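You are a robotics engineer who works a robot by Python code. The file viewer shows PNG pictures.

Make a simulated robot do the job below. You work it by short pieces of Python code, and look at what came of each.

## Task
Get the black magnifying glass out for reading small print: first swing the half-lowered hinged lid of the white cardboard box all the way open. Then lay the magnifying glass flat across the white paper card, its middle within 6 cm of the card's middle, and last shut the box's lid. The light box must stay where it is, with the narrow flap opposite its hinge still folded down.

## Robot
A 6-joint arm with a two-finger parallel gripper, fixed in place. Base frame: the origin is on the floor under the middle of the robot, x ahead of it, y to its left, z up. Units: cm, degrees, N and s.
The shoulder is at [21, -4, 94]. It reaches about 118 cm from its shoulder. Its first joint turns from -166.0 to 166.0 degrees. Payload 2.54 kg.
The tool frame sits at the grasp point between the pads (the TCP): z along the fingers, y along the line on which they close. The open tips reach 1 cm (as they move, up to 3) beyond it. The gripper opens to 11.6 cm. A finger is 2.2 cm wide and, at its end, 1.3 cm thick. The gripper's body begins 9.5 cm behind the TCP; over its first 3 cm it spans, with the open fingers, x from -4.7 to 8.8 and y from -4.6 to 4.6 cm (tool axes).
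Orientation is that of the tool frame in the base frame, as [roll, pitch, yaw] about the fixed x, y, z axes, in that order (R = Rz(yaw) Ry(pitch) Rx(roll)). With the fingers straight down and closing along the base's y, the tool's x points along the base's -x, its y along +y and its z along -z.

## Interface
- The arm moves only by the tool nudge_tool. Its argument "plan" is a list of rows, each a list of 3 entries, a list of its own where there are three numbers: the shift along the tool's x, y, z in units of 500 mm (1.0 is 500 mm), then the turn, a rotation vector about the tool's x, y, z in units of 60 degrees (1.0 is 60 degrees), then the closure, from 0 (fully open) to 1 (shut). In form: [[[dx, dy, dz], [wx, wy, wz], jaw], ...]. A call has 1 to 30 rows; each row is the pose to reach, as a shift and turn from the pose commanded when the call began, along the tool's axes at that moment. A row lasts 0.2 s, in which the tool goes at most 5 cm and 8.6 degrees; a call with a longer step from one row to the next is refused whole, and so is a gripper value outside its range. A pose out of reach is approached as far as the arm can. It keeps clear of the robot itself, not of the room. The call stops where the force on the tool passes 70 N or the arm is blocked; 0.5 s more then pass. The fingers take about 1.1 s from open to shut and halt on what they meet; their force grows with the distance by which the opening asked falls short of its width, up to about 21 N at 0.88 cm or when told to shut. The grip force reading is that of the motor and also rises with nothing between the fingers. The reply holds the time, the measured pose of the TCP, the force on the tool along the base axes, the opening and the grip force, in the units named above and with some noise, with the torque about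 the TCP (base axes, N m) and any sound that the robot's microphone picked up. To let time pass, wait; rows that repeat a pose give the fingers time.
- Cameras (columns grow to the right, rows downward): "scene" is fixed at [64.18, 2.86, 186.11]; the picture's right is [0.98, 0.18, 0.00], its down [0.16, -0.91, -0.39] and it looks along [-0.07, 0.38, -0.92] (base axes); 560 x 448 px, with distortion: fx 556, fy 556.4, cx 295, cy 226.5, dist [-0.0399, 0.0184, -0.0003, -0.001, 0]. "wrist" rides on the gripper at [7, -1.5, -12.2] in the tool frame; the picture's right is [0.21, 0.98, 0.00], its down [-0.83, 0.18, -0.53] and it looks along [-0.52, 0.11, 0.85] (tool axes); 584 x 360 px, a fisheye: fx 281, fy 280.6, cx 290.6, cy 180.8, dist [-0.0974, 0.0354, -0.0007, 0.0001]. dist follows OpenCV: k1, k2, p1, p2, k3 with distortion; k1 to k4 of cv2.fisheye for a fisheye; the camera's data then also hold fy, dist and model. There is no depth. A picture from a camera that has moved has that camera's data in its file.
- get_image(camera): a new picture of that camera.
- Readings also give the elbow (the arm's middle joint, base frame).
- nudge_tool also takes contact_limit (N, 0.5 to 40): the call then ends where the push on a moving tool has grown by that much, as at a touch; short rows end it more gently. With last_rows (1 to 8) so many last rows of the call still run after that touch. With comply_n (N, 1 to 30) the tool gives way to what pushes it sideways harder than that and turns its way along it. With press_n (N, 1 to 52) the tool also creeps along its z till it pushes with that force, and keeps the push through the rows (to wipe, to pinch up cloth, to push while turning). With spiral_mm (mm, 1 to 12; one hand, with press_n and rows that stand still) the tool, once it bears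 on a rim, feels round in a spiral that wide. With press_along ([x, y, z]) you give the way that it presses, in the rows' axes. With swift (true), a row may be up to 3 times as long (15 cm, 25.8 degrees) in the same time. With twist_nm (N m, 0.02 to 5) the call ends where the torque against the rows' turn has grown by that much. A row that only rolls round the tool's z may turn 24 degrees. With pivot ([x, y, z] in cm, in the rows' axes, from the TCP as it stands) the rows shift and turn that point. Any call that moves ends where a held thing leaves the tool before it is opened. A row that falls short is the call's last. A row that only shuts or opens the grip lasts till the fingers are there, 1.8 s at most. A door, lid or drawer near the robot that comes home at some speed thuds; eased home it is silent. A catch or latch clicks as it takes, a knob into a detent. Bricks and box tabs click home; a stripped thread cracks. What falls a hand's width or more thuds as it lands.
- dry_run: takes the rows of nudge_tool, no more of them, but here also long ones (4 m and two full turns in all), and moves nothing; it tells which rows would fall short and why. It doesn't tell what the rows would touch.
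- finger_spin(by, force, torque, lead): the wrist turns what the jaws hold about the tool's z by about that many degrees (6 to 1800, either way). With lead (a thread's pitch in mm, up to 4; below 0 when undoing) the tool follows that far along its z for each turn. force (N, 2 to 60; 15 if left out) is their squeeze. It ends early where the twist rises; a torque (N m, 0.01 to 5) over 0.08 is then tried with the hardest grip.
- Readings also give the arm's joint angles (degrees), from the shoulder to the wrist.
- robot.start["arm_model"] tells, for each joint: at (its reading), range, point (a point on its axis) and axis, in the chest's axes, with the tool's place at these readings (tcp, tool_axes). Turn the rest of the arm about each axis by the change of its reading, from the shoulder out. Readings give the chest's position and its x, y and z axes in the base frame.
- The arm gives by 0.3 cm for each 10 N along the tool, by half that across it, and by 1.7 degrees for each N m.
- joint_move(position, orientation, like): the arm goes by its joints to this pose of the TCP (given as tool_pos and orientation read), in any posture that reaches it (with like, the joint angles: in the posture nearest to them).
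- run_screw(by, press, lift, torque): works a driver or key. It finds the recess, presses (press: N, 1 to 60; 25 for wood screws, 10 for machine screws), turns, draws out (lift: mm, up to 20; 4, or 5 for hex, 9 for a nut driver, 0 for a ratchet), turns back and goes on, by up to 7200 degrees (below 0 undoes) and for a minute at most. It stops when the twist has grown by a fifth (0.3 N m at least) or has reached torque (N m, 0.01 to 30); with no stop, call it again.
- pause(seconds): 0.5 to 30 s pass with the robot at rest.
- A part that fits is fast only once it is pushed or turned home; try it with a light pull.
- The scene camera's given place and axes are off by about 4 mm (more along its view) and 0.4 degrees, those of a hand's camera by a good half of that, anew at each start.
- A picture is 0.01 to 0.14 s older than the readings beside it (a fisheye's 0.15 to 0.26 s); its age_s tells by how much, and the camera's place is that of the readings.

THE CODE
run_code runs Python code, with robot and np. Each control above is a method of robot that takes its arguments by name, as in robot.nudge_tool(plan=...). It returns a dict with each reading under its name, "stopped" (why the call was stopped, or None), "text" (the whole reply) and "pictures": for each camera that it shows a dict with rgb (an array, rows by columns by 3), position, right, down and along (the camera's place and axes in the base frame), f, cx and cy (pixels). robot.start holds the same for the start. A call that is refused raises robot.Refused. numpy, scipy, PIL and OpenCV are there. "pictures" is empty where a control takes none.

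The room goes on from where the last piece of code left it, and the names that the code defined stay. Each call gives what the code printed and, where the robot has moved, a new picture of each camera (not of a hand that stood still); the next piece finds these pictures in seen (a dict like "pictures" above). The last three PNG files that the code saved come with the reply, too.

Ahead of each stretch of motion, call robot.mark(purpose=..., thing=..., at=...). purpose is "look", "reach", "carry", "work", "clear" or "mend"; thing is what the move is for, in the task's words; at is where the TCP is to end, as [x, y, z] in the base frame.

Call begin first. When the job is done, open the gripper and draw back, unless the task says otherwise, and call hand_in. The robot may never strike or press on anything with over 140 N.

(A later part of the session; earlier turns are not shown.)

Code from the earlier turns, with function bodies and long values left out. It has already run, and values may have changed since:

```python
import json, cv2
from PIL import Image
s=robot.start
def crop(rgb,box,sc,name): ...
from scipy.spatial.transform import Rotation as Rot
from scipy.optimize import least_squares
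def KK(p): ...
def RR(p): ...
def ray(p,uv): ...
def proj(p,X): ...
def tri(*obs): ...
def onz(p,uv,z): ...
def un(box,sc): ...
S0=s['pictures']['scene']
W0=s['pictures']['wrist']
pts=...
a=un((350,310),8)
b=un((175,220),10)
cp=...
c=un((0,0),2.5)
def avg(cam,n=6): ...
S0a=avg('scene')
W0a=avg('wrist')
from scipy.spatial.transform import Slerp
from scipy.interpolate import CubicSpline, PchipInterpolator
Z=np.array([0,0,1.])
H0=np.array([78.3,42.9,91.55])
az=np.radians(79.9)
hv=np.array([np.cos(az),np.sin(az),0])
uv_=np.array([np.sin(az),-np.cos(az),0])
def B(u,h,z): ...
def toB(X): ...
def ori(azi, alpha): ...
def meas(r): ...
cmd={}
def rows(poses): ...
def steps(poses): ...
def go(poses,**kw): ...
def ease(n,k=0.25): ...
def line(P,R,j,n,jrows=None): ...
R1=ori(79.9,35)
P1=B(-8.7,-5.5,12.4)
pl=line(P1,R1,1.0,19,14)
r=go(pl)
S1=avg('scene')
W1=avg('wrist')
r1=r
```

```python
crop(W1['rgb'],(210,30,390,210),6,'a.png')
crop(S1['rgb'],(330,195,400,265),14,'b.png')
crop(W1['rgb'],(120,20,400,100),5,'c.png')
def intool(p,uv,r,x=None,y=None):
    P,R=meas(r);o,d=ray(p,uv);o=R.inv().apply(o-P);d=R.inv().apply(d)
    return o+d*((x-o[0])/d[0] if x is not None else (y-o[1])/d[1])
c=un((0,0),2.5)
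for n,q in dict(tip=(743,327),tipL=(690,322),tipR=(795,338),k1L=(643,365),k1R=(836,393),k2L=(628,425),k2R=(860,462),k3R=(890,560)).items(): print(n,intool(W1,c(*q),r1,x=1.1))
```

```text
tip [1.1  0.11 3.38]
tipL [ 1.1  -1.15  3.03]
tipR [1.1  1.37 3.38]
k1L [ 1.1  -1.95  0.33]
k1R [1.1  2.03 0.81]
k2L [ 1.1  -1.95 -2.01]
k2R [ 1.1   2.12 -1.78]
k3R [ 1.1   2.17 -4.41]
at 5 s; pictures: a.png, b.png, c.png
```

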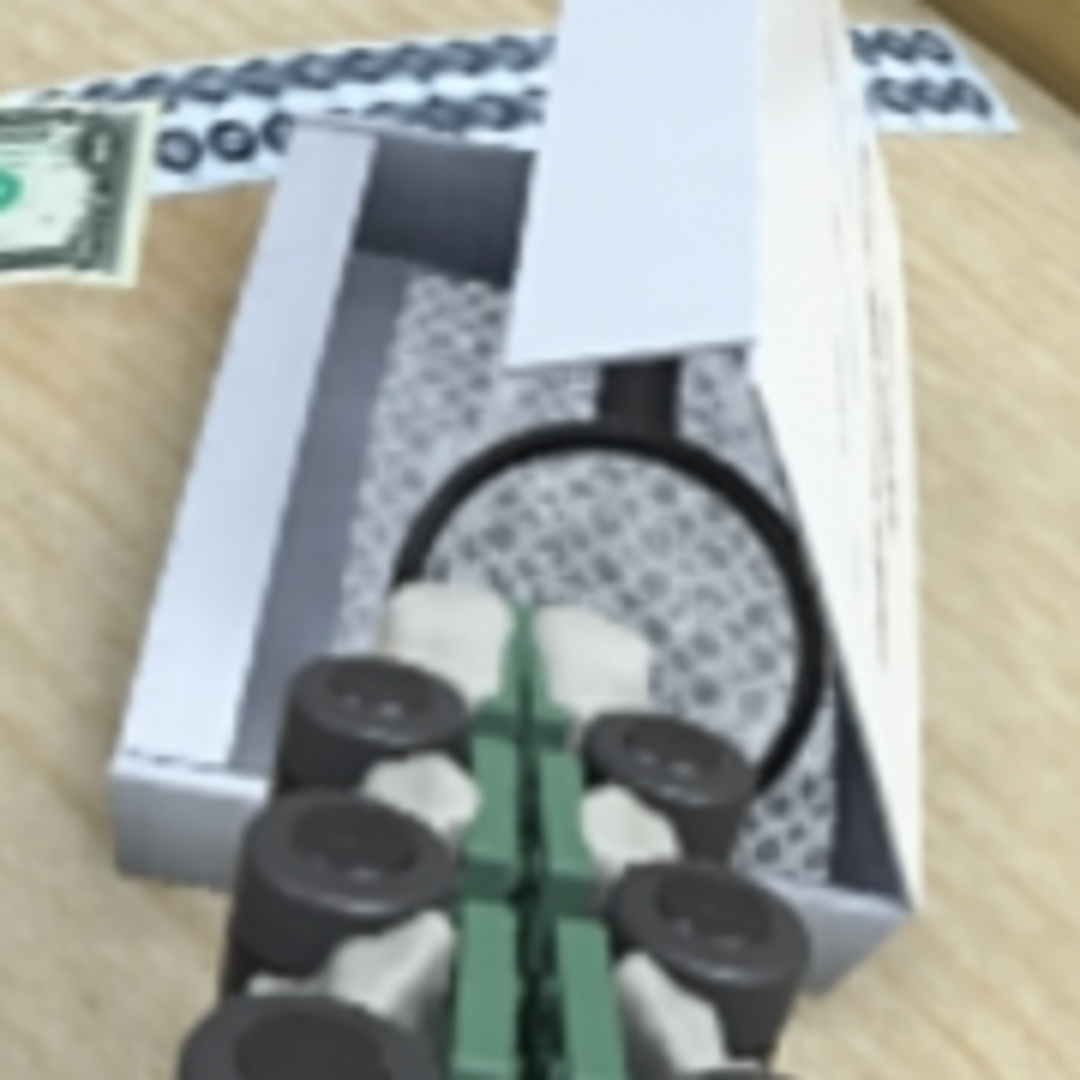

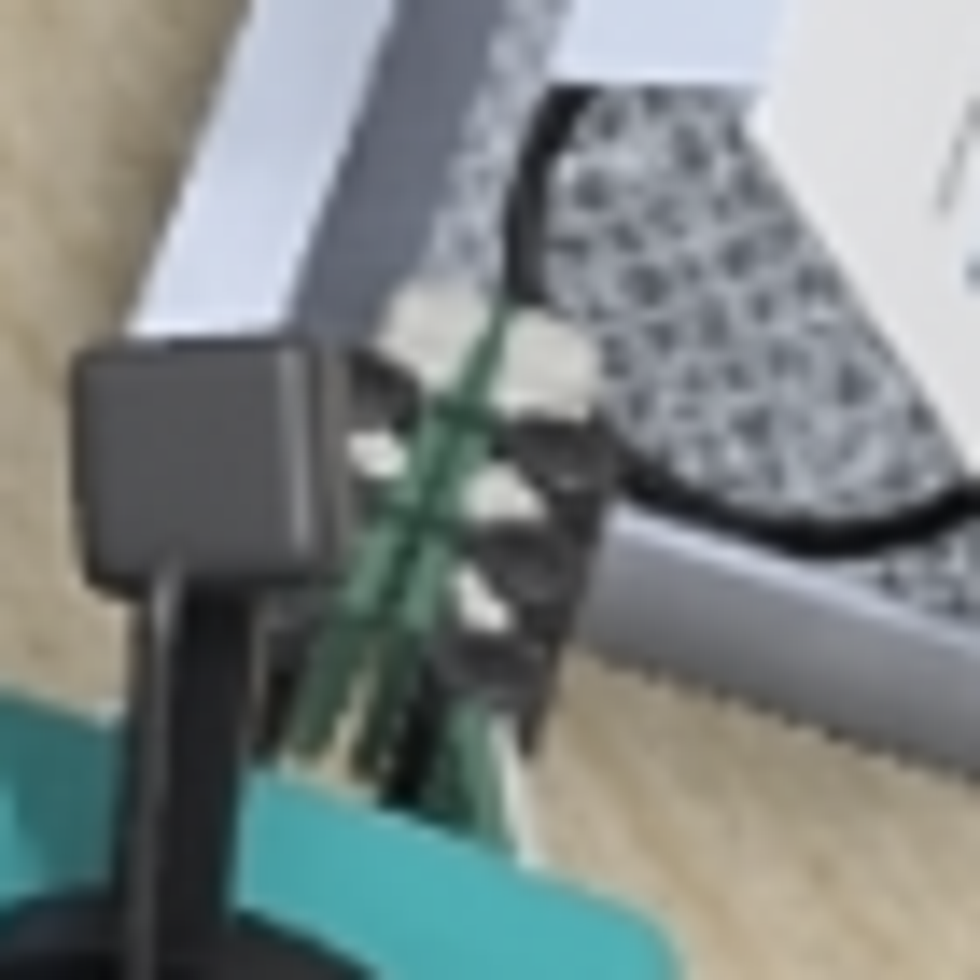

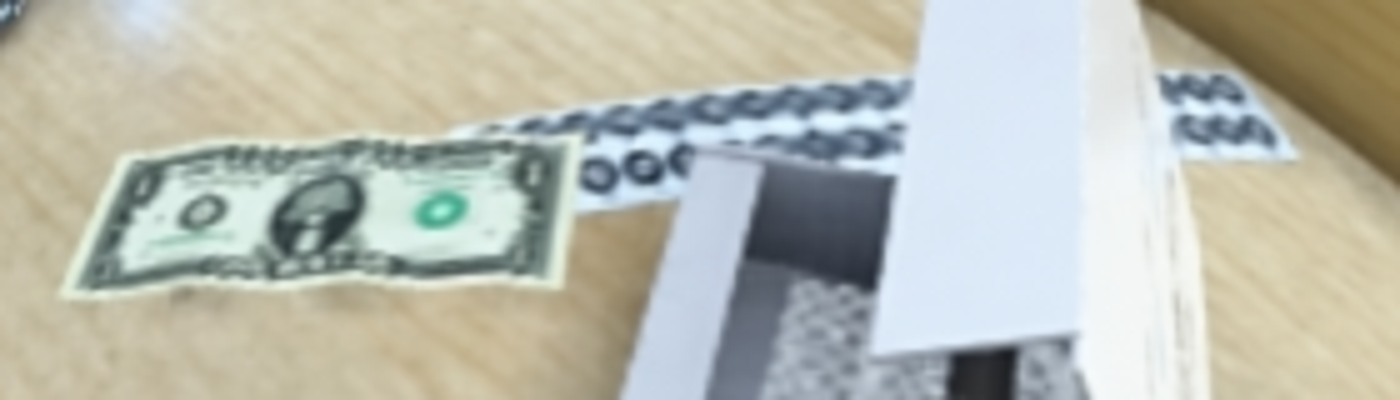

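```python
sa=un((320,110),7);wb=un((270,200),8);w1=un((210,30),6);w1c=un((120,20),5);c=un((0,0),2.5);s1=un((280,110),5);s1b=un((330,195),14)
views={'S':S0,'W0':W0,'W1':W1}
O={k:{'S':u,'W0':v} for k,(u,v) in {**pts,**cp}.items()}
O['ftn']['W1']=w1(108,768);O['fbn']['W1']=w1(117,872);O['htn']['W1']=w1(915,908);O['ftf']['W1']=w1(296,117);O['ltn']['W1']=w1(752,375);O['fln']['W1']=w1(505,368)
O['bill']['W1']=w1c(563,290);O['pcb']['W1']=c(1036,773)
O['seal']={'S':sa(63,259),'W0':wb(951,143),'W1':w1c(441,210)}
O['bill2']={'S':c(677,376),'W1':w1c(60,298)}
O['rul']={'S':s1(967,148),'W0':wb(790,728),'W1':w1c(1300,158)}
O['chip']={'S':c(690,165),'W0':c(1178,450),'W1':c(380,17)}
O['tip']={'S':s1b(508,300),'W1':w1(525,600)}
O['red']={'S':c(1247,747),'W0':c(636,742),'W1':c(1176,594)}
def adj(p,x):
    q=dict(p);R=RR(p);q['position']=np.array(p['position'])+R@x[:3];R2=R@Rot.from_rotvec(np.radians(x[3:])).as_matrix()
    q['right'],q['down'],q['along']=R2.T;return q
def bundle():
    ks=list(O);X0=np.array([tri(*[(views[v],q) for v,q in O[k].items()])[0] for k in ks])
    def f(x):
        vs={v:adj(p,x[:6] if v=='S' else x[6:12]) for v,p in views.items()};X=x[12:].reshape(-1,3)
        res=[x[:6]/[.4,.4,.7,.4,.4,.4],x[6:12]/[.22,.22,.3,.25,.25,.25]]
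        for k,Xk in zip(ks,X):
            for v,q in O[k].items(): res.append((proj(vs[v],Xk)[0]-q)/0.7)
        return np.concatenate(res)
    so=least_squares(f,np.r_[np.zeros(12),X0.ravel()],loss='soft_l1');print('rms',np.sqrt(np.mean(so.fun**2)),so.x[:12])
    return so.x[:6],so.x[6:12],dict(zip(ks,so.x[12:].reshape(-1,3)))
xs,xw,PT=bundle()
for k,v in PT.items(): print(k,v,toB(v))
P,R=meas(r1);print('tip in tool',R.inv().apply(PT['tip']-P))
```

```text
rms 0.4591932642212407 [ 0.27 -0.08  0.07  0.33  0.1  -0.4  -0.13  0.26 -0.01 -0.19 -0.01  0.07]
ftn [64.98 45.21 92.53] [-13.52  -0.06   0.98]
fbn [65.03 45.15 88.48] [-13.46  -0.11  -3.07]
htn [78.5  43.16 92.37] [0.15 0.29 0.82]
ftf [67.72 61.23 92.48] [-13.63  16.19   0.93]
htf [81.41 59.7  92.19] [ 0.12 17.09  0.64]
ltn [ 71.68  44.15 104.37] [-6.73  0.07 12.82]
ltf [ 74.61  60.55 104.47] [-6.72 16.73 12.92]
fln [ 69.35  44.88 103.24] [-9.15  0.38 11.69]
flf [ 71.89  60.42 103.24] [-9.38 16.13 11.69]
bill [64.46 59.82 88.11] [-16.59  14.24  -3.44]
tl [73.99 23.47 88.05] [ -0.83 -19.88  -3.5 ]
tr [83.95 27.06 88.17] [  8.34 -14.6   -3.38]
br [86.47 20.01 88.28] [ 12.06 -21.1   -3.27]
bl [76.55 16.49 87.92] [  2.91 -26.31  -3.63]
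pcb [86.37 28.27 88.  ] [ 10.51 -12.99  -3.55]
seal [60.6  62.78 88.44] [-20.92  16.47  -3.11]
bill2 [49.13 59.91 88.4 ] [-31.71  11.63  -3.15]
rul [89.57 70.3  88.31] [ 6.29 28.95 -3.24]
chip [45.82 81.03 88.38] [-38.67  31.84  -3.17]
tip [ 69.3   41.67 103.61] [-8.65 -2.79 12.06]
red [95.44 36.12 90.73] [18.06 -3.67 -0.82]
tip in tool [ 1.1  -0.03  2.65]
at 5 s; pictures: none, as the robot has not moved
```

```python
H0=np.array([78.42,42.98,92.3])
cont=[(1.95,0.95),(1.95,-0.1),(1.3,-2.45)]
zc=PchipInterpolator([55,60,75,90,105,120,140,160,180],[8.5,8.6,10.2,11.0,11.0,10.5,8.6,5.8,2.6])
def lidpose(th):
    z=float(zc(th));t=np.radians(th)
    u=min((-0.15-(z+dz)*np.cos(t))/np.sin(t)-du for du,dz in cont)
    return np.array([u,0.0,z])
def curve(way,n,R=None,j=None,k=0.25):
    W=np.array([cmd['P']]+list(way));d=np.r_[0,np.cumsum(np.linalg.norm(np.diff(W,axis=0),axis=1))];sp=PchipInterpolator(d/d[-1],W)
    sl=Slerp([0,1],Rot.concatenate([cmd['R'],cmd['R'] if R is None else R]));j=cmd['j'] if j is None else j
    return [(sp(t),sl(min(1,t)),cmd['j']+(j-cmd['j'])*t) for t in ease(n,k)]
way=[B(-8.6,-2.0,9.8),B(-8.3,-0.1,8.6)]+[B(*lidpose(t)) for t in (63,70,80,90,97)]
print([toB(w) for w in way])
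pl=curve(way,20,k=0.2);print(steps(pl))
robot.mark(purpose="work",thing="hinged lid of the white cardboard box",at=way[-1].tolist())
r=go(pl)
def shift(ref,cur,box):
    g=lambda p:cv2.cvtColor(p['rgb'],cv2.COLOR_RGB2LAB)[...,2].astype(np.float32)
    x0,y0,x1,y1=box;w=np.eye(2,3,dtype=np.float32);w[:,2]=(x0,y0)
    cc,w=cv2.findTransformECC(g(ref)[y0:y1,x0:x1],g(cur),w,cv2.MOTION_TRANSLATION,(3,100,1e-5),None,3)
    return np.round(w[:,2]-(x0,y0),2),round(cc,3)
def boxcheck(S): print('box shift px',shift(S0a,S,(330,205,346,232)),shift(S0a,S,(352,147,372,172)))
S=avg('scene',3);W=avg('wrist',3);boxcheck(S)
crop(S['rgb'],(300,100,500,300),5,'a.png');crop(W['rgb'],(0,0,584,360),2.5,'b.png')
```

```text
[array([-8.6, -2. ,  9.8]), array([-8.3, -0.1,  8.6]), array([-7.08,  0.  ,  8.79]), array([-5.97,  0.  ,  9.66]), array([-4.13, -0.  , 10.57]), array([-2.1, -0. , 11. ]), array([-0.76, -0.  , 11.  ])]
(np.float64(1.127045544545695), np.float64(0.0))
time: 9.2
tool_pos: [77.78, 43.01, 103.39]
orientation: [179.8, -55.0, 80.2]
ft_force: [0.6, 0.1, -0.2]
moment: [0.01, -0.01, -0.01]
grip_width: 0.0
grasp_force: 18.1
joint angles: [-27.1, 19.2, 0.0, 117.7, 48.7, 60.3, 113.3]
elbow: [34.28, 2.89, 135.93]
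joints allow a turn about the tool's z of: [50.0, -280.0]
chest position: [21.09, 0.05, 93.87]
chest axes: [[1.0, 0.0, -0.0008], [0.0, 1.0, -0.0006], [0.0008, 0.0006, 1.0]]
box shift px (array([ 0.06, -0.04]), 0.999) (array([-0.03, -0.05]), 0.999)
at 9 s; pictures: scene, wrist, a.png, b.png
```

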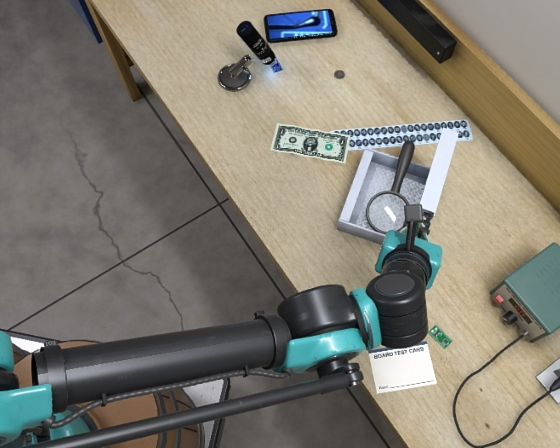

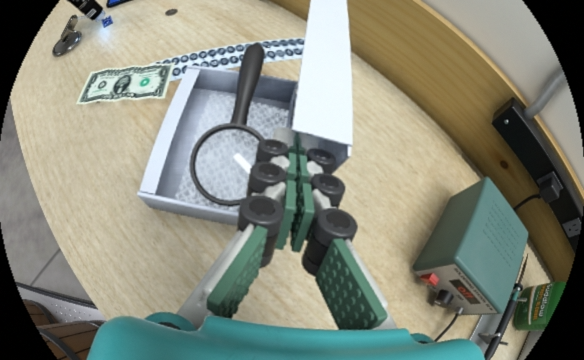

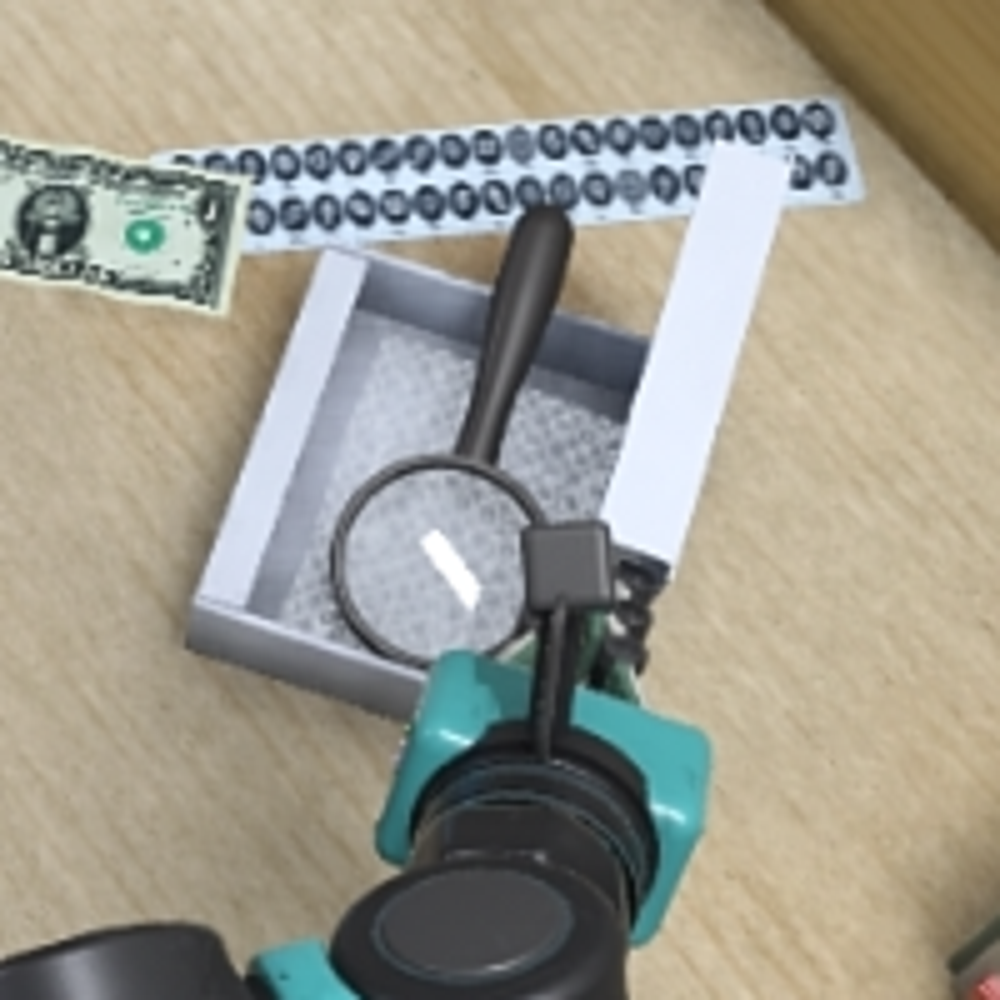

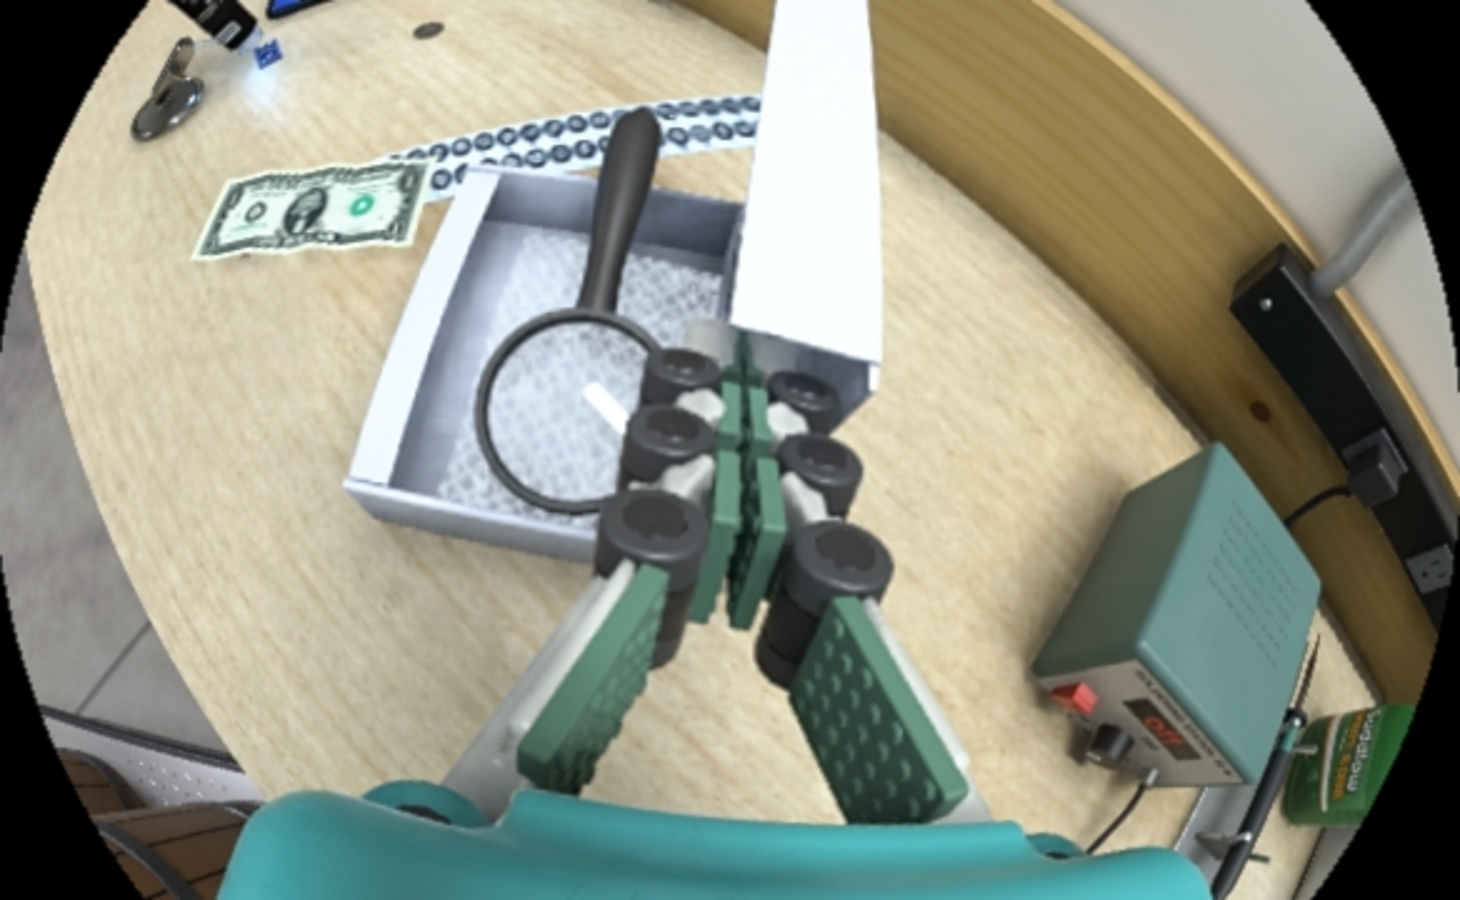

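```python
S2,W2=S,W
def lidpt(th,rad,h,n=0):
    t=np.radians(th);return B(-rad*np.cos(t)-n*np.sin(t),h,rad*np.sin(t)-n*np.cos(t))
from scipy.ndimage import map_coordinates
def lidangle(S,lo,hi):
    p=adj(S,xs);g=cv2.cvtColor(S['rgb'],cv2.COLOR_RGB2LAB)[...,2].astype(float);best=[]
    for th in np.arange(lo,hi,0.25):
        q=proj(p,[lidpt(th,14.0,h) for h in np.linspace(4,13,30)]);t=q[-1]-q[0];n=np.array([-t[1],t[0]])/np.linalg.norm(t)
        f=lambda q:map_coordinates(g,[q[:,1],q[:,0]],order=1).mean()
        best.append((f(q+n*0.8)-f(q-n*0.8),th))
    return max(best)
print(lidangle(S,85,115))
def boxmoved(S): return max(np.linalg.norm(shift(S0a,S,(330,205,346,232))[0]),np.linalg.norm(shift(S0a,S,(352,147,372,172))[0]))
import io,contextlib
th=97
while th<125:
    th+=5;Pn=B(*lidpose(th))
    robot.mark(purpose="work",thing="hinged lid of the white cardboard box",at=Pn.tolist())
    with contextlib.redirect_stdout(io.StringIO()): r=go([((cmd['P']+Pn)/2,cmd['R'],1),(Pn,cmd['R'],1)])
    S=avg('scene',3);m=boxmoved(S);print(th,r['time'],r['ft_force'],r['stopped'],lidangle(S,th-12,th+15),m)
    if m>0.3: break
W=avg('wrist',3);boxcheck(S)
crop(S['rgb'],(300,100,500,300),5,'a.png');crop(W['rgb'],(0,0,584,360),2.5,'b.png')
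```

```text
(np.float64(11.185872018530361), np.float64(95.5))
102 9.8 [0.5, -0.2, -0.6] None (np.float64(11.326073147756986), np.float64(100.25)) 0.07211102550927978
107 10.6 [0.4, -0.6, 0.3] None (np.float64(11.421764522254037), np.float64(104.75)) 0.14422205101855956
112 11.4 [-0.7, 0.2, 0.2] None (np.float64(11.56721336269365), np.float64(109.0)) 0.12041594578792295
117 12.2 [-0.3, -0.2, 0.4] None (np.float64(11.66561654204493), np.float64(114.25)) 0.13341664064126332
122 12.9 [0.7, -0.7, -0.6] None (np.float64(11.771483487874534), np.float64(118.75)) 0.06324555320336758
127 13.7 [-0.3, 0.8, -0.1] None (np.float64(11.792341286525541), np.float64(123.75)) 0.07615773105863909
box shift px (array([-0.03, -0.01]), 0.999) (array([-0.03, -0.07]), 0.999)
at 14 s; pictures: scene, wrist, a.png, b.png
```

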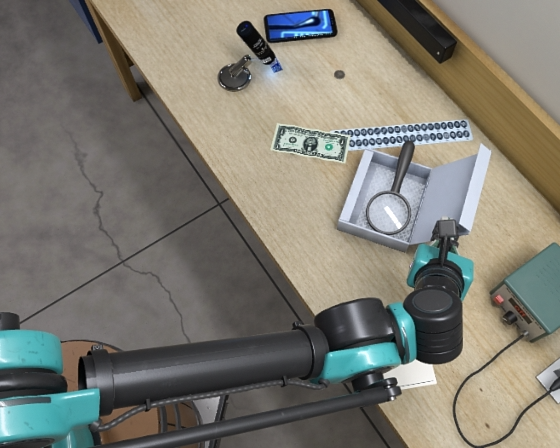

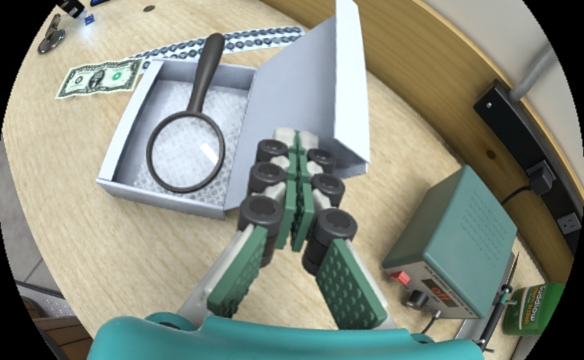

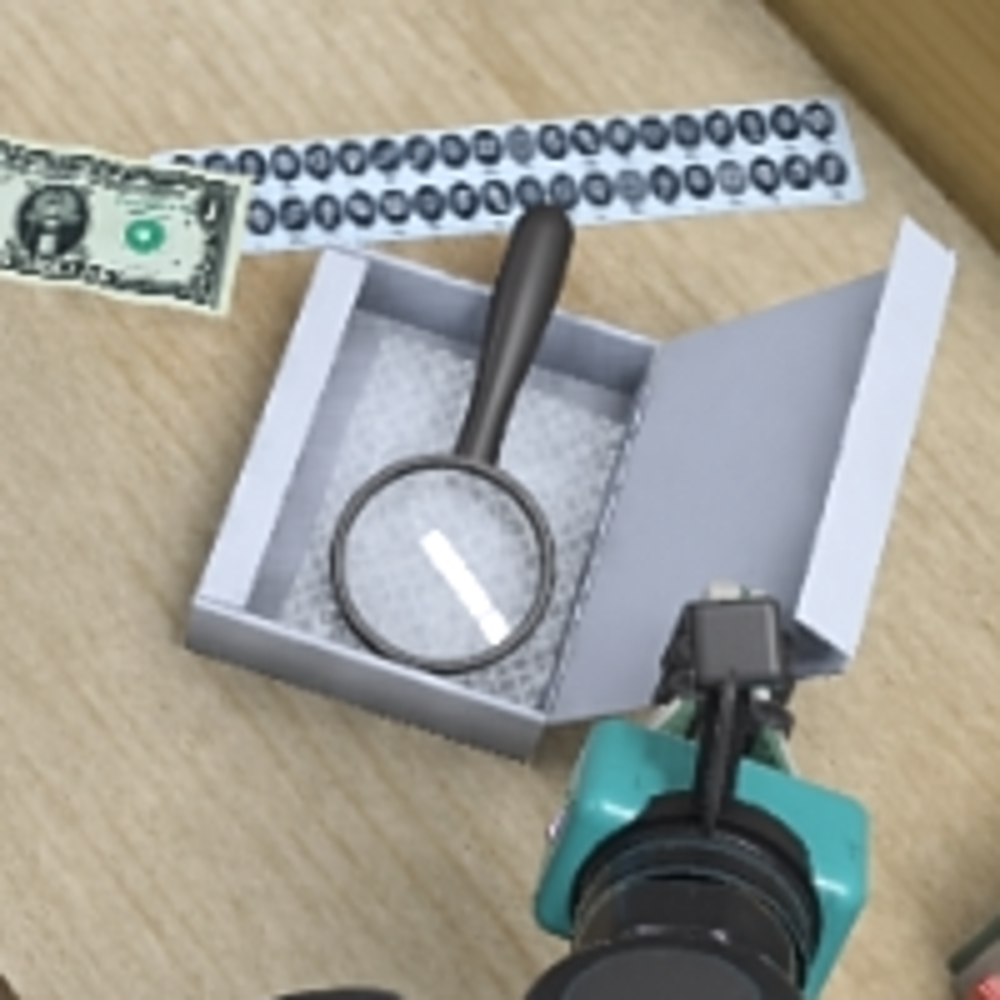

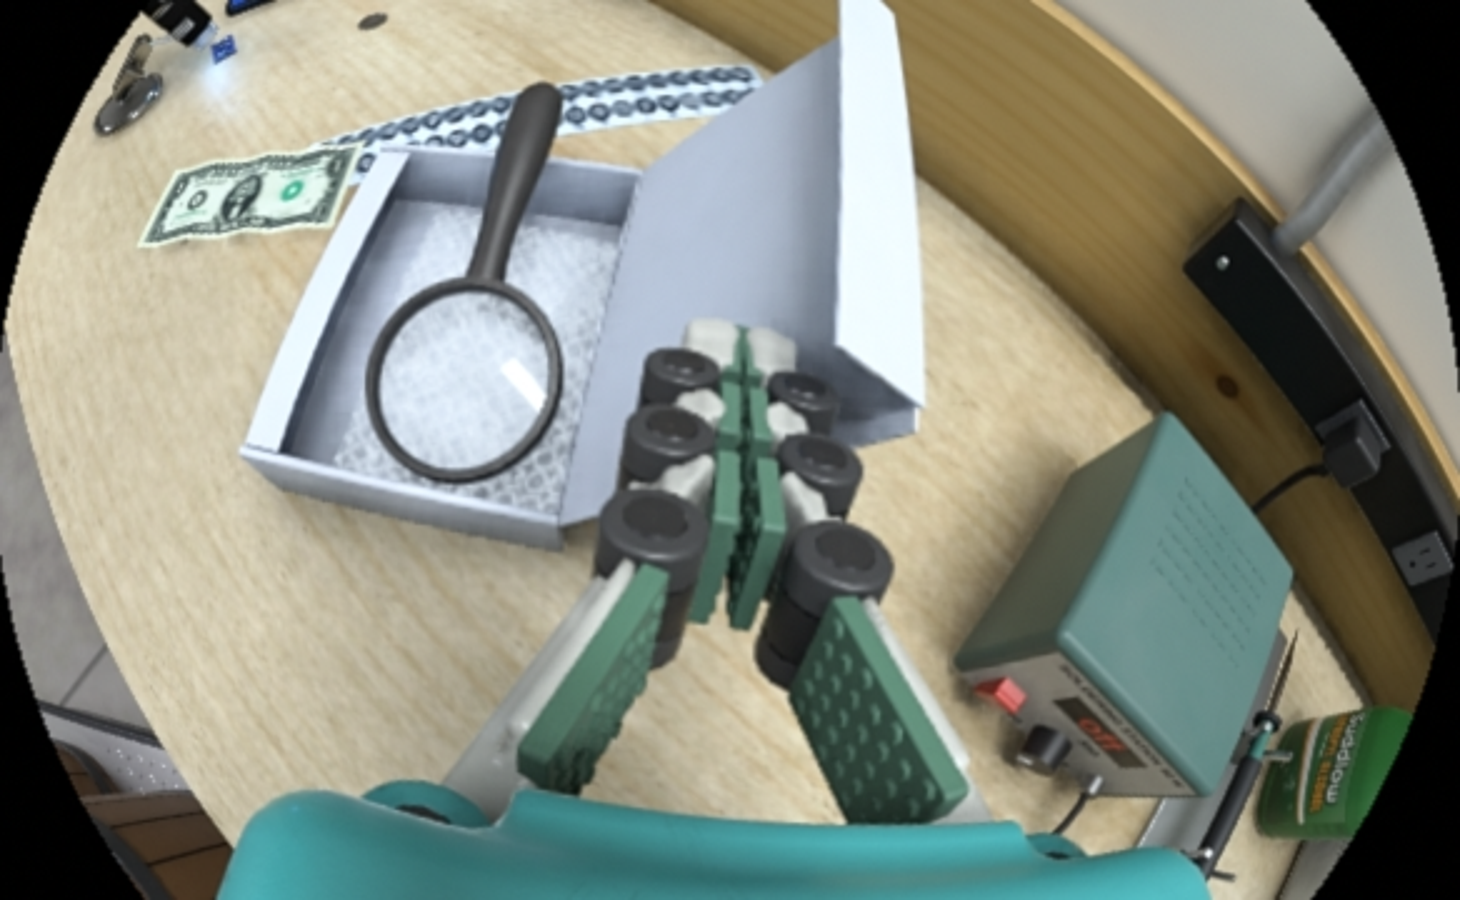

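```python
S3,W3=S,W
def lidpose2(th):
    t=np.radians(th);return np.array([-9.4*np.cos(t)-1.3-0.15*np.sin(t),0,9.4*np.sin(t)+2.45-0.15*np.cos(t)])
print(toB(cmd['P']),lidpose2(127))
while th<160:
    th+=5;Pn=B(*lidpose2(th))
    robot.mark(purpose="work",thing="hinged lid of the white cardboard box",at=Pn.tolist())
    with contextlib.redirect_stdout(io.StringIO()): r=go([((cmd['P']+Pn)/2,cmd['R'],1),(Pn,cmd['R'],1)])
    S=avg('scene',3);m=boxmoved(S);print(th,r['time'],r['ft_force'],r['stopped'],lidangle(S,th-12,th+15),m)
    if m>0.3: break
W=avg('wrist',3);boxcheck(S)
crop(S['rgb'],(310,100,510,300),5,'a.png');crop(W['rgb'],(0,0,584,360),2.5,'b.png')
```

```text
[ 4.2 -0.  10. ] [ 4.24  0.   10.05]
132 14.3 [0.2, 0.4, 0.1] None (np.float64(11.808795616567707), np.float64(128.25)) 0.06324555320336758
137 15.3 [0.9, -0.2, 0.1] None (np.float64(11.935706163301418), np.float64(133.0)) 0.06324555320336758
142 16.2 [0.4, -0.5, 0.0] None (np.float64(11.765283380276244), np.float64(138.25)) 0.09219544457292887
147 17.0 [-0.9, -0.1, -0.8] None (np.float64(11.581823531297658), np.float64(142.25)) 0.05
152 17.9 [-0.9, 0.6, 1.2] None (np.float64(11.26301865563424), np.float64(147.0)) 0.044721359549995794
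157 18.7 [0.0, 0.0, 0.4] None (np.float64(10.892472583025267), np.float64(151.75)) 0.05830951894845301
162 19.5 [0.3, 0.6, 0.3] None (np.float64(10.766607227111535), np.float64(155.25)) 0.044721359549995794
box shift px (array([0.02, 0.02]), 0.999) (array([-0.02, -0.04]), 0.999)
at 19 s; pictures: scene, wrist, a.png, b.png
```

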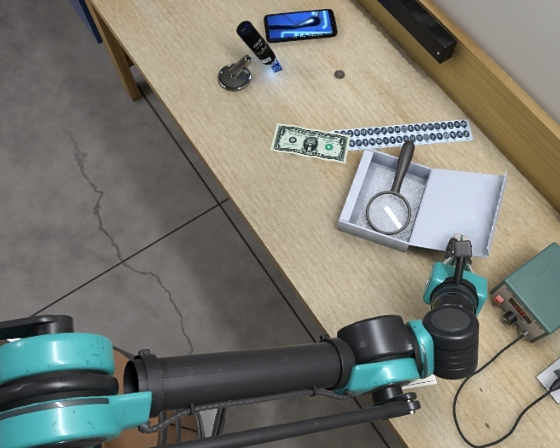

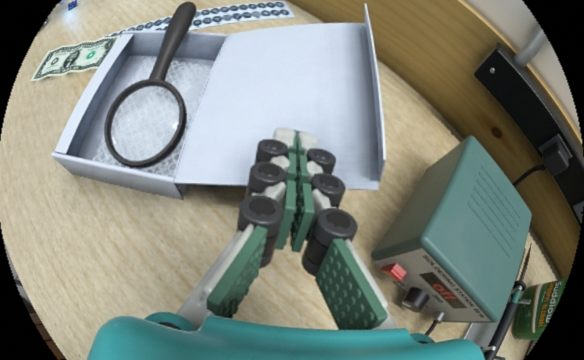

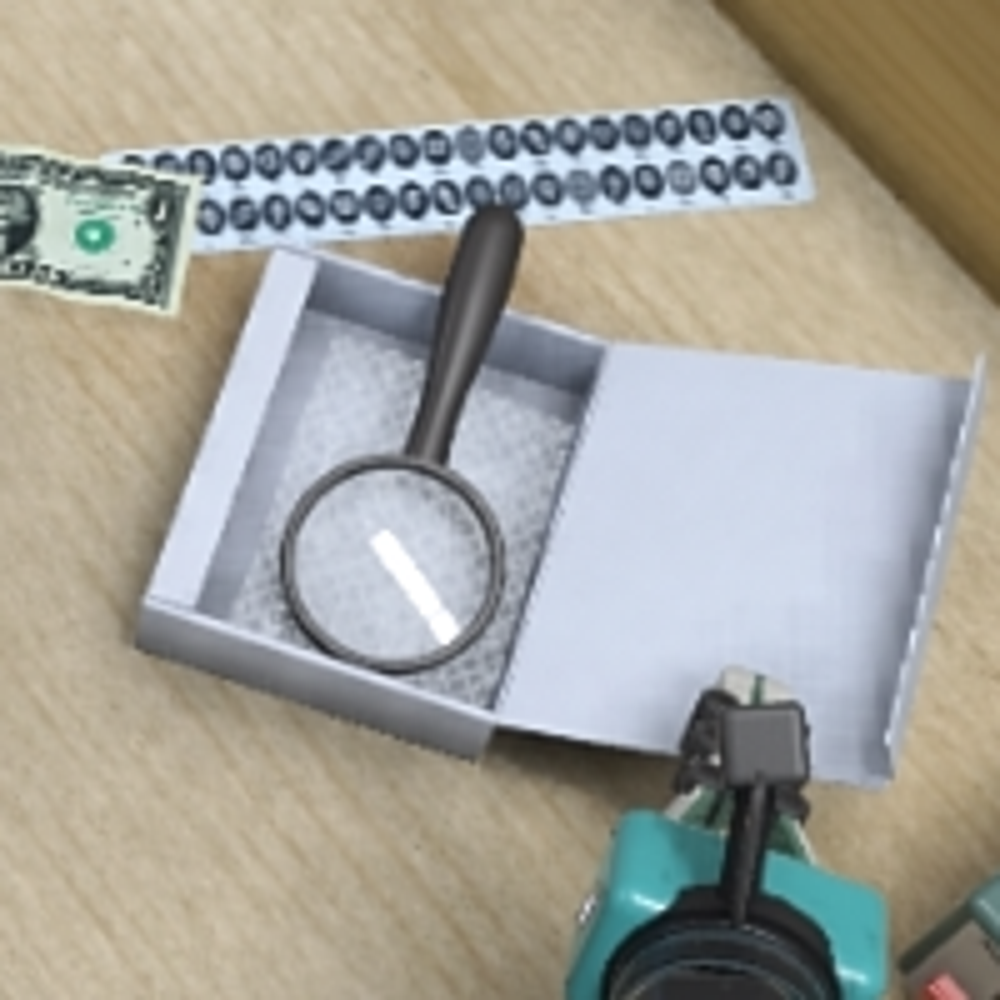

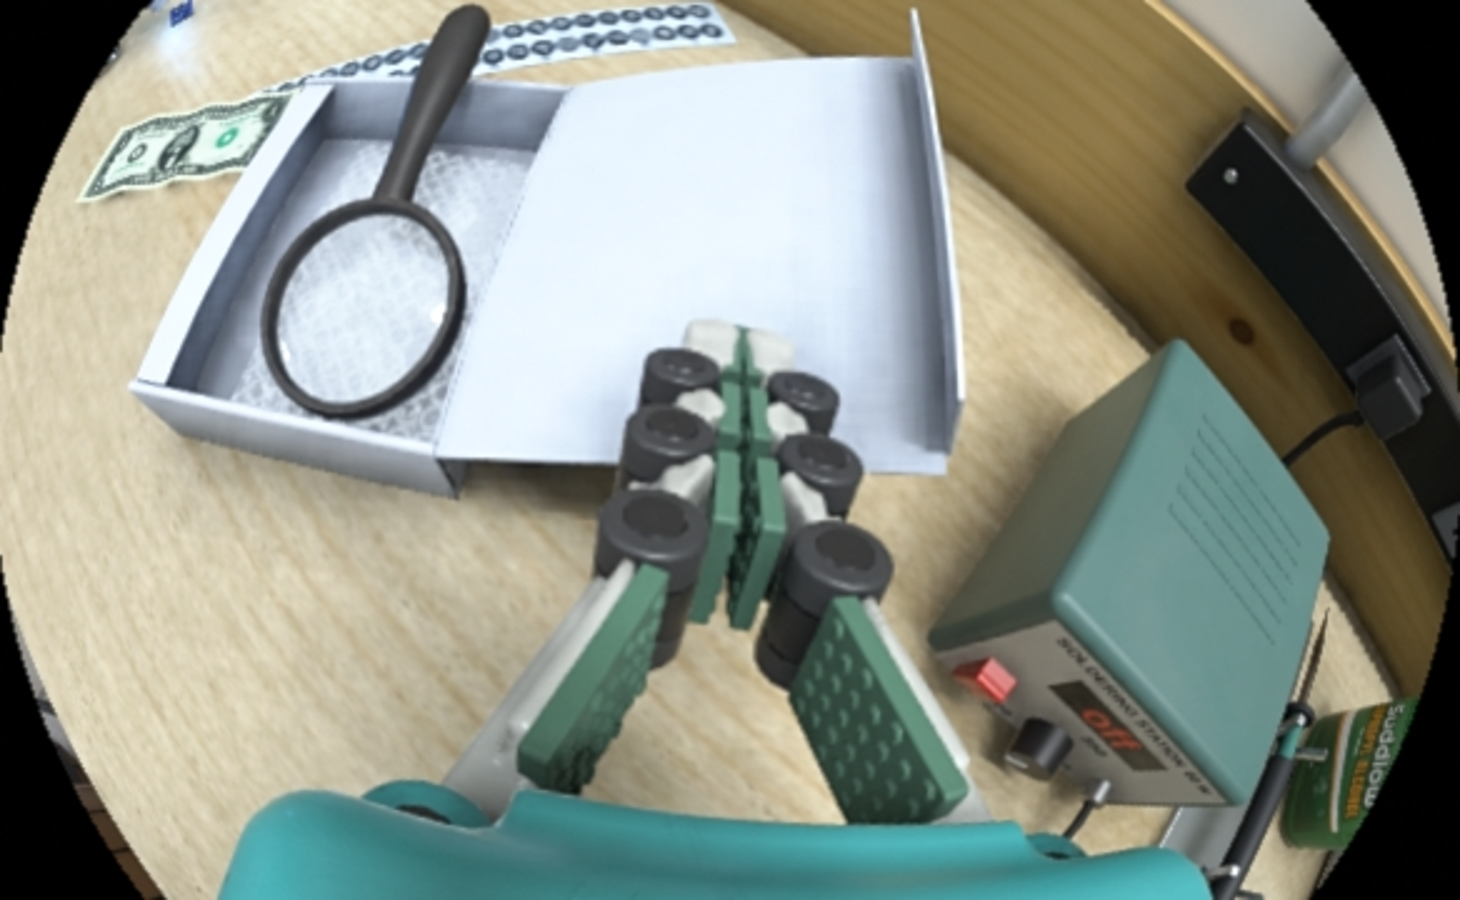

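```python
S4,W4=S,W
Ws={}
while th<186:
    th+=5;Pn=B(*lidpose2(th))
    robot.mark(purpose="work",thing="hinged lid of the white cardboard box",at=Pn.tolist())
    with contextlib.redirect_stdout(io.StringIO()): r=go([((cmd['P']+Pn)/2,cmd['R'],1),(Pn,cmd['R'],1)])
    S=avg('scene',3);Ws[th]=avg('wrist',2);m=boxmoved(S);print(th,r['time'],r['ft_force'],r['stopped'],lidangle(S,th-12,th+15),m)
    if m>0.3: break
W=avg('wrist',3);boxcheck(S);print(r['text'])
crop(S['rgb'],(310,100,510,300),5,'a.png');crop(W['rgb'],(0,0,584,360),2.5,'b.png')
```

```text
167 20.1 [0.5, -0.2, -0.6] None (np.float64(11.462862111746844), np.float64(176.75)) 0.07280109889280519
172 20.8 [-0.5, 0.0, 1.1] None (np.float64(11.518115027816108), np.float64(168.0)) 0.8631338250816034
box shift px (array([ 0.77, -0.39]), 0.997) (array([ 0.74, -0.11]), 0.998)
time: 20.8
tool_pos: [86.12, 41.45, 96.43]
orientation: [179.7, -55.0, 80.2]
ft_force: [-0.5, 0.0, 1.1]
moment: [0.02, -0.01, 0.01]
grip_width: 0.0
grasp_force: 17.6
joint angles: [-22.6, 31.7, 0.0, 122.5, 50.3, 63.7, 110.0]
elbow: [42.66, 4.87, 132.21]
joints allow a turn about the tool's z of: [60.0, -280.0]
chest position: [21.1, 0.05, 93.87]
chest axes: [[1.0, 0.0, -0.0009], [0.0, 1.0, -0.0006], [0.0009, 0.0006, 1.0]]
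at 21 s; pictures: scene, wrist, a.png, b.png
```

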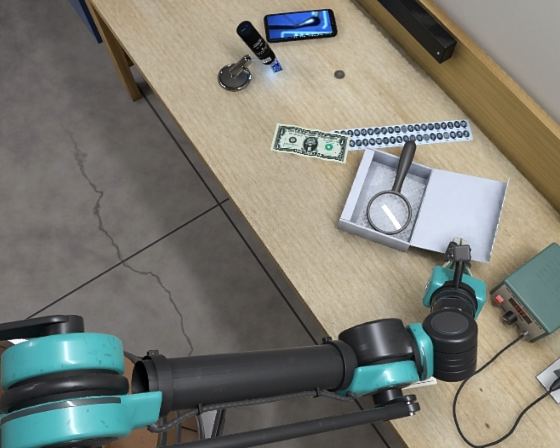

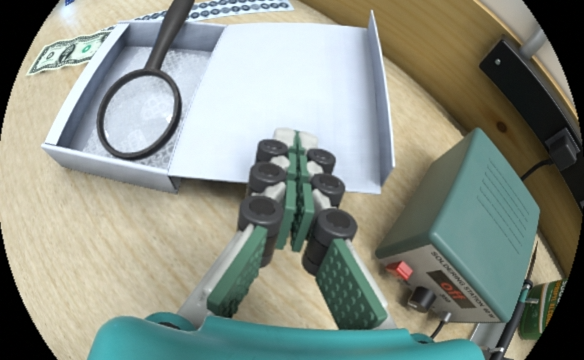

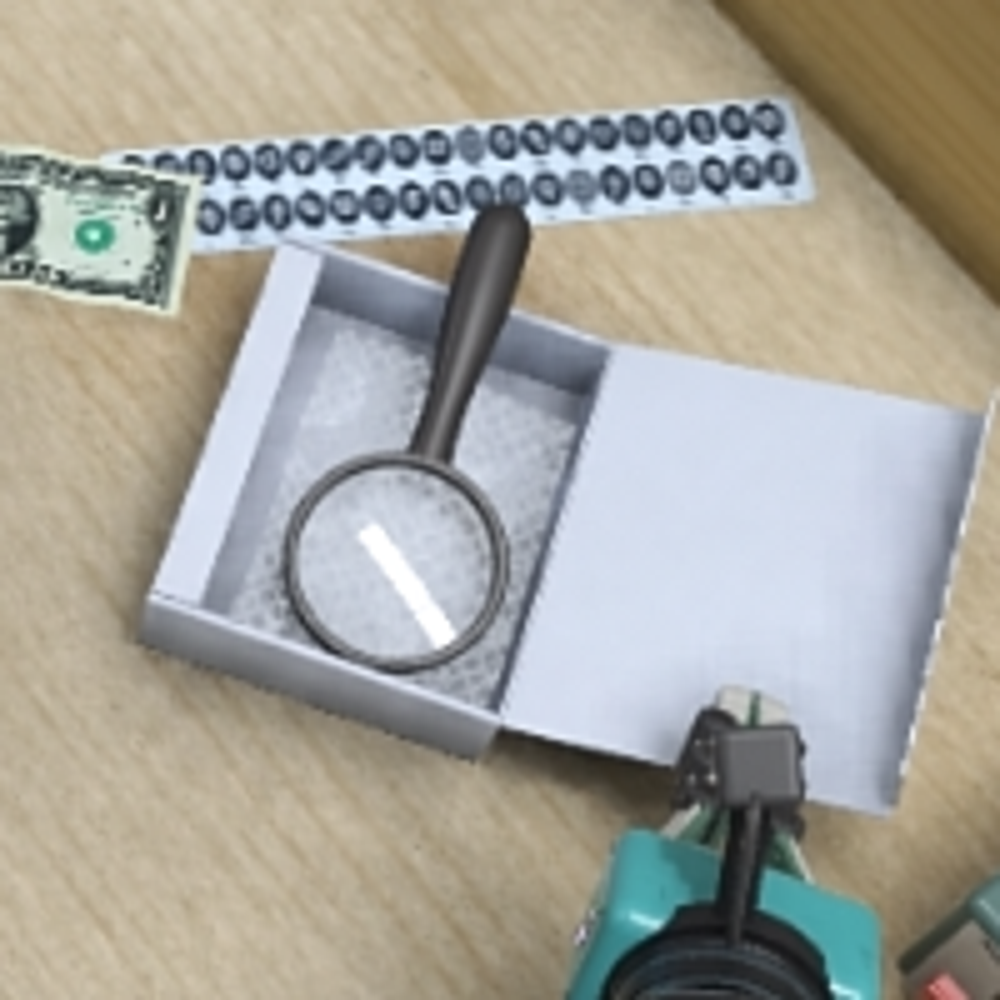

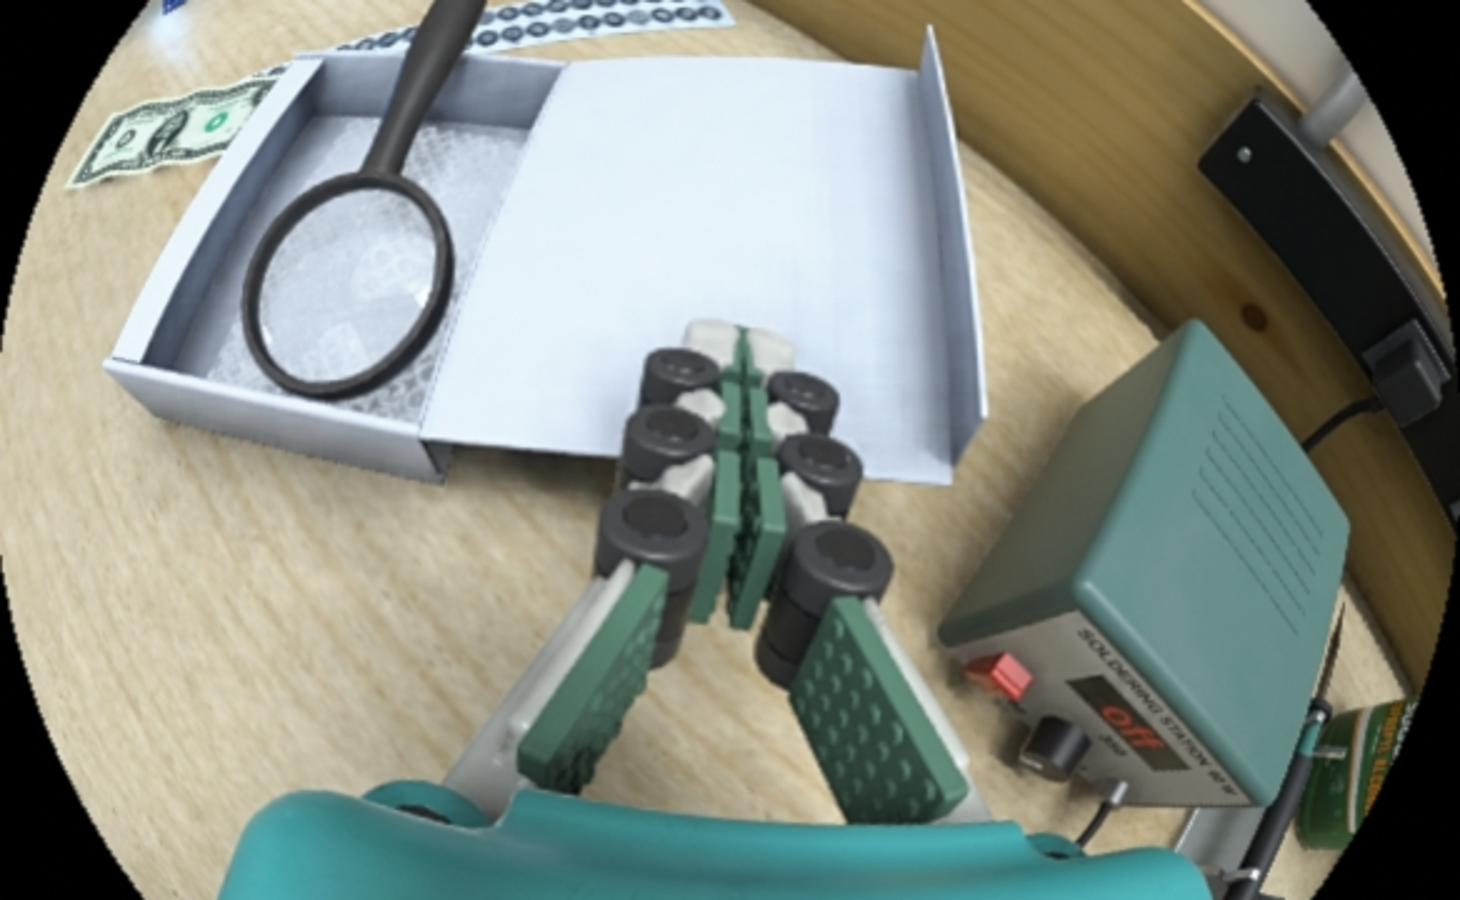

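```python
S5,W5=S,W
views.update(W2=W2,W3=W3,W4=W4)
O['ftn'].update(W2=c(344,487),W3=c(241,452),W4=c(130,385))
O['ftf'].update(W2=c(470,168),W3=c(382,149),W4=c(307,80))
O['htn'].update(W3=c(559,524),W4=c(436,457));O['htf'].update(W3=c(645,173),W4=c(570,90))
O['seal'].update(W2=c(362,205),W3=c(292,189),W4=c(227,137))
O['bill2'].update(W2=c(191,260),W3=c(138,246),W4=c(79,202))
O['red'].update(W2=c(1074,697),W3=c(1001,693),W4=c(988,678))
O['chip'].update(W2=c(267,53),W3=c(223,48))
O['rul'].update(W4=c(738,42))
O['hbn']={'S':sa(597,995),'W3':c(561,548),'W4':c(458,497)}
xs,xw,PT=bundle()
for k,v in PT.items(): print(k,v,toB(v))
s4=un((310,100),5)
V=[adj(S4,xs),adj(W0a,xw),adj(W2,xw),adj(W3,xw),adj(W4,xw)]
lc,e=tri((V[0],s4(392,563)),(V[1],wb(397,457)),(V[3],c(464,379)),(V[4],c(364,305)));print('lens',lc,toB(lc),e)
he,e=tri((V[0],s4(497,232)),(V[1],wb(778,612)),(V[2],c(638,132)),(V[3],c(539,105)),(V[4],c(466,28)));print('hend',he,toB(he),e)
# silhouette fit: ring (torus) + handle as spheres
def model(x):
    C=x[:3];R=Rot.from_euler('ZYX',x[3:6],degrees=True);a=np.linspace(0,2*np.pi,120,endpoint=False)
    ring=np.c_[x[6]*np.cos(a),x[6]*np.sin(a),0*a];t=np.linspace(x[6]+0.9,x[8],60)
    rad=np.interp(t,np.linspace(t[0],t[-1],5),x[9:14])
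    return C+R.apply(np.r_[ring+[0,0,x[14]],ring-[0,0,x[14]],np.c_[t,0*t,0*t]]),np.r_[np.full(240,x[7]),rad]
def sd(p,x,rays):
    X,rad=model(x);D=X-p['position'];t=rays@D.T
    return (np.sqrt(np.maximum((D**2).sum(1)[None]-t**2,0))-rad[None]).min(1)
d=he-lc;x0=np.r_[lc,np.degrees(np.arctan2(d[1],d[0])),-np.degrees(np.arcsin(d[2]/np.linalg.norm(d))),0,4.0,0.25,np.linalg.norm(d),.75,.85,1.1,1.15,1.0,0.2]
E=[]
for p in V:
    g=cv2.resize(cv2.cvtColor(p['rgb'],cv2.COLOR_RGB2GRAY),None,fx=3,fy=3,interpolation=cv2.INTER_CUBIC)
    ed=cv2.Canny(cv2.GaussianBlur(g,(0,0),1),60,120,L2gradient=True);mn=cv2.erode(g,np.ones((9,9)))
    yy,xx=np.nonzero((ed>0)&(mn<95));q=np.c_[(xx+.5)/3-.5,(yy+.5)/3-.5]
    m=proj(p,model(x0)[0]);ok=(q>m.min(0)-10).all(1)&(q<m.max(0)+10).all(1);q=q[ok]
    ry=np.array([ray(p,u)[1] for u in q]);E.append(ry[np.abs(sd(p,x0,ry))<0.6])
so=least_squares(lambda x:np.concatenate([sd(p,x,e) for p,e in zip(V,E)]),x0,loss='cauchy',f_scale=0.06);gx=so.x
print(gx,toB(gx[:3]),np.median(np.abs(so.fun)))
ims=[]
for p in V:
    m=proj(p,model(gx)[0]);cx,cy=((m.min(0)+m.max(0))/2).astype(int);h=int((m.max(0)-m.min(0)).max()/2+12);sc=480/(2*h)
    im=np.array(Image.fromarray(p['rgb']).crop((cx-h,cy-h,cx+h,cy+h)).resize((480,480),Image.BICUBIC))
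    for u in m[::2]: cv2.circle(im,(int((u[0]+.5-cx+h)*sc),int((u[1]+.5-cy+h)*sc)),1,(255,0,0),-1)
    ims.append(im)
Image.fromarray(np.vstack([np.hstack(ims[:2]),np.hstack(ims[3:])])).save('a.png')
```

```text
rms 0.8036811019117157 [ 0.46  0.09  0.18  0.48  0.    0.4  -0.01  0.33 -0.12 -0.13 -0.09  0.84]
ftn [65.1  45.24 92.44] [-13.51  -0.11   0.14]
fbn [65.07 45.14 88.59] [-13.52  -0.22  -3.71]
htn [78.44 42.68 92.58] [ 0.07 -0.29  0.28]
ftf [68.06 61.25 92.44] [-13.4   16.17   0.14]
htf [81.34 59.08 92.3 ] [ 0.05 16.36 -0.  ]
ltn [ 71.79  43.94 104.54] [-6.7  -0.21 12.24]
ltf [ 74.89  60.24 104.64] [-6.51 16.37 12.34]
fln [ 69.48  44.71 103.41] [-9.11  0.14 11.11]
flf [ 72.17  60.17 103.4 ] [-9.17 15.83 11.1 ]
bill [64.67 59.74 88.36] [-16.47  14.09  -3.94]
tl [73.7  23.34 88.11] [ -1.2  -20.16  -4.19]
tr [83.66 26.79 88.24] [  8.   -15.02  -4.06]
br [86.09 19.74 88.32] [ 11.63 -21.54  -3.98]
bl [76.16 16.35 87.95] [  2.45 -26.61  -4.35]
pcb [86.14 28.01 88.05] [ 10.22 -13.38  -4.25]
seal [60.87 62.8  88.56] [-20.75  16.44  -3.74]
bill2 [49.27 60.24 88.42] [-31.72  11.88  -3.88]
rul [89.74 69.77 88.49] [ 6.45 28.36 -3.81]
chip [46.3  81.14 88.74] [-38.31  31.94  -3.56]
tip [ 69.36  41.42 103.94] [-8.65 -3.12 11.64]
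red [95.16 35.72 90.77] [17.75 -4.21 -1.53]
hbn [78.28 42.81 88.48] [-0.11 -0.19 -3.82]
lens [74.2  49.21 90.55] [-5.25  5.4  -1.75] [0.14, 0.06, 0.1, 0.06]
hend [76.18 62.14 93.98] [-5.56 18.47  1.68] [0.16, 0.08, 0.06, 0.14, 0.07]
[ 74.1   49.07  90.91  81.11 -12.97  -0.91   3.96   0.26  13.52   0.79
   0.82   1.09   1.27   1.17   0.23] [-5.32  5.23 -1.39] 0.050701717603075944
at 21 s; pictures: a.png
```

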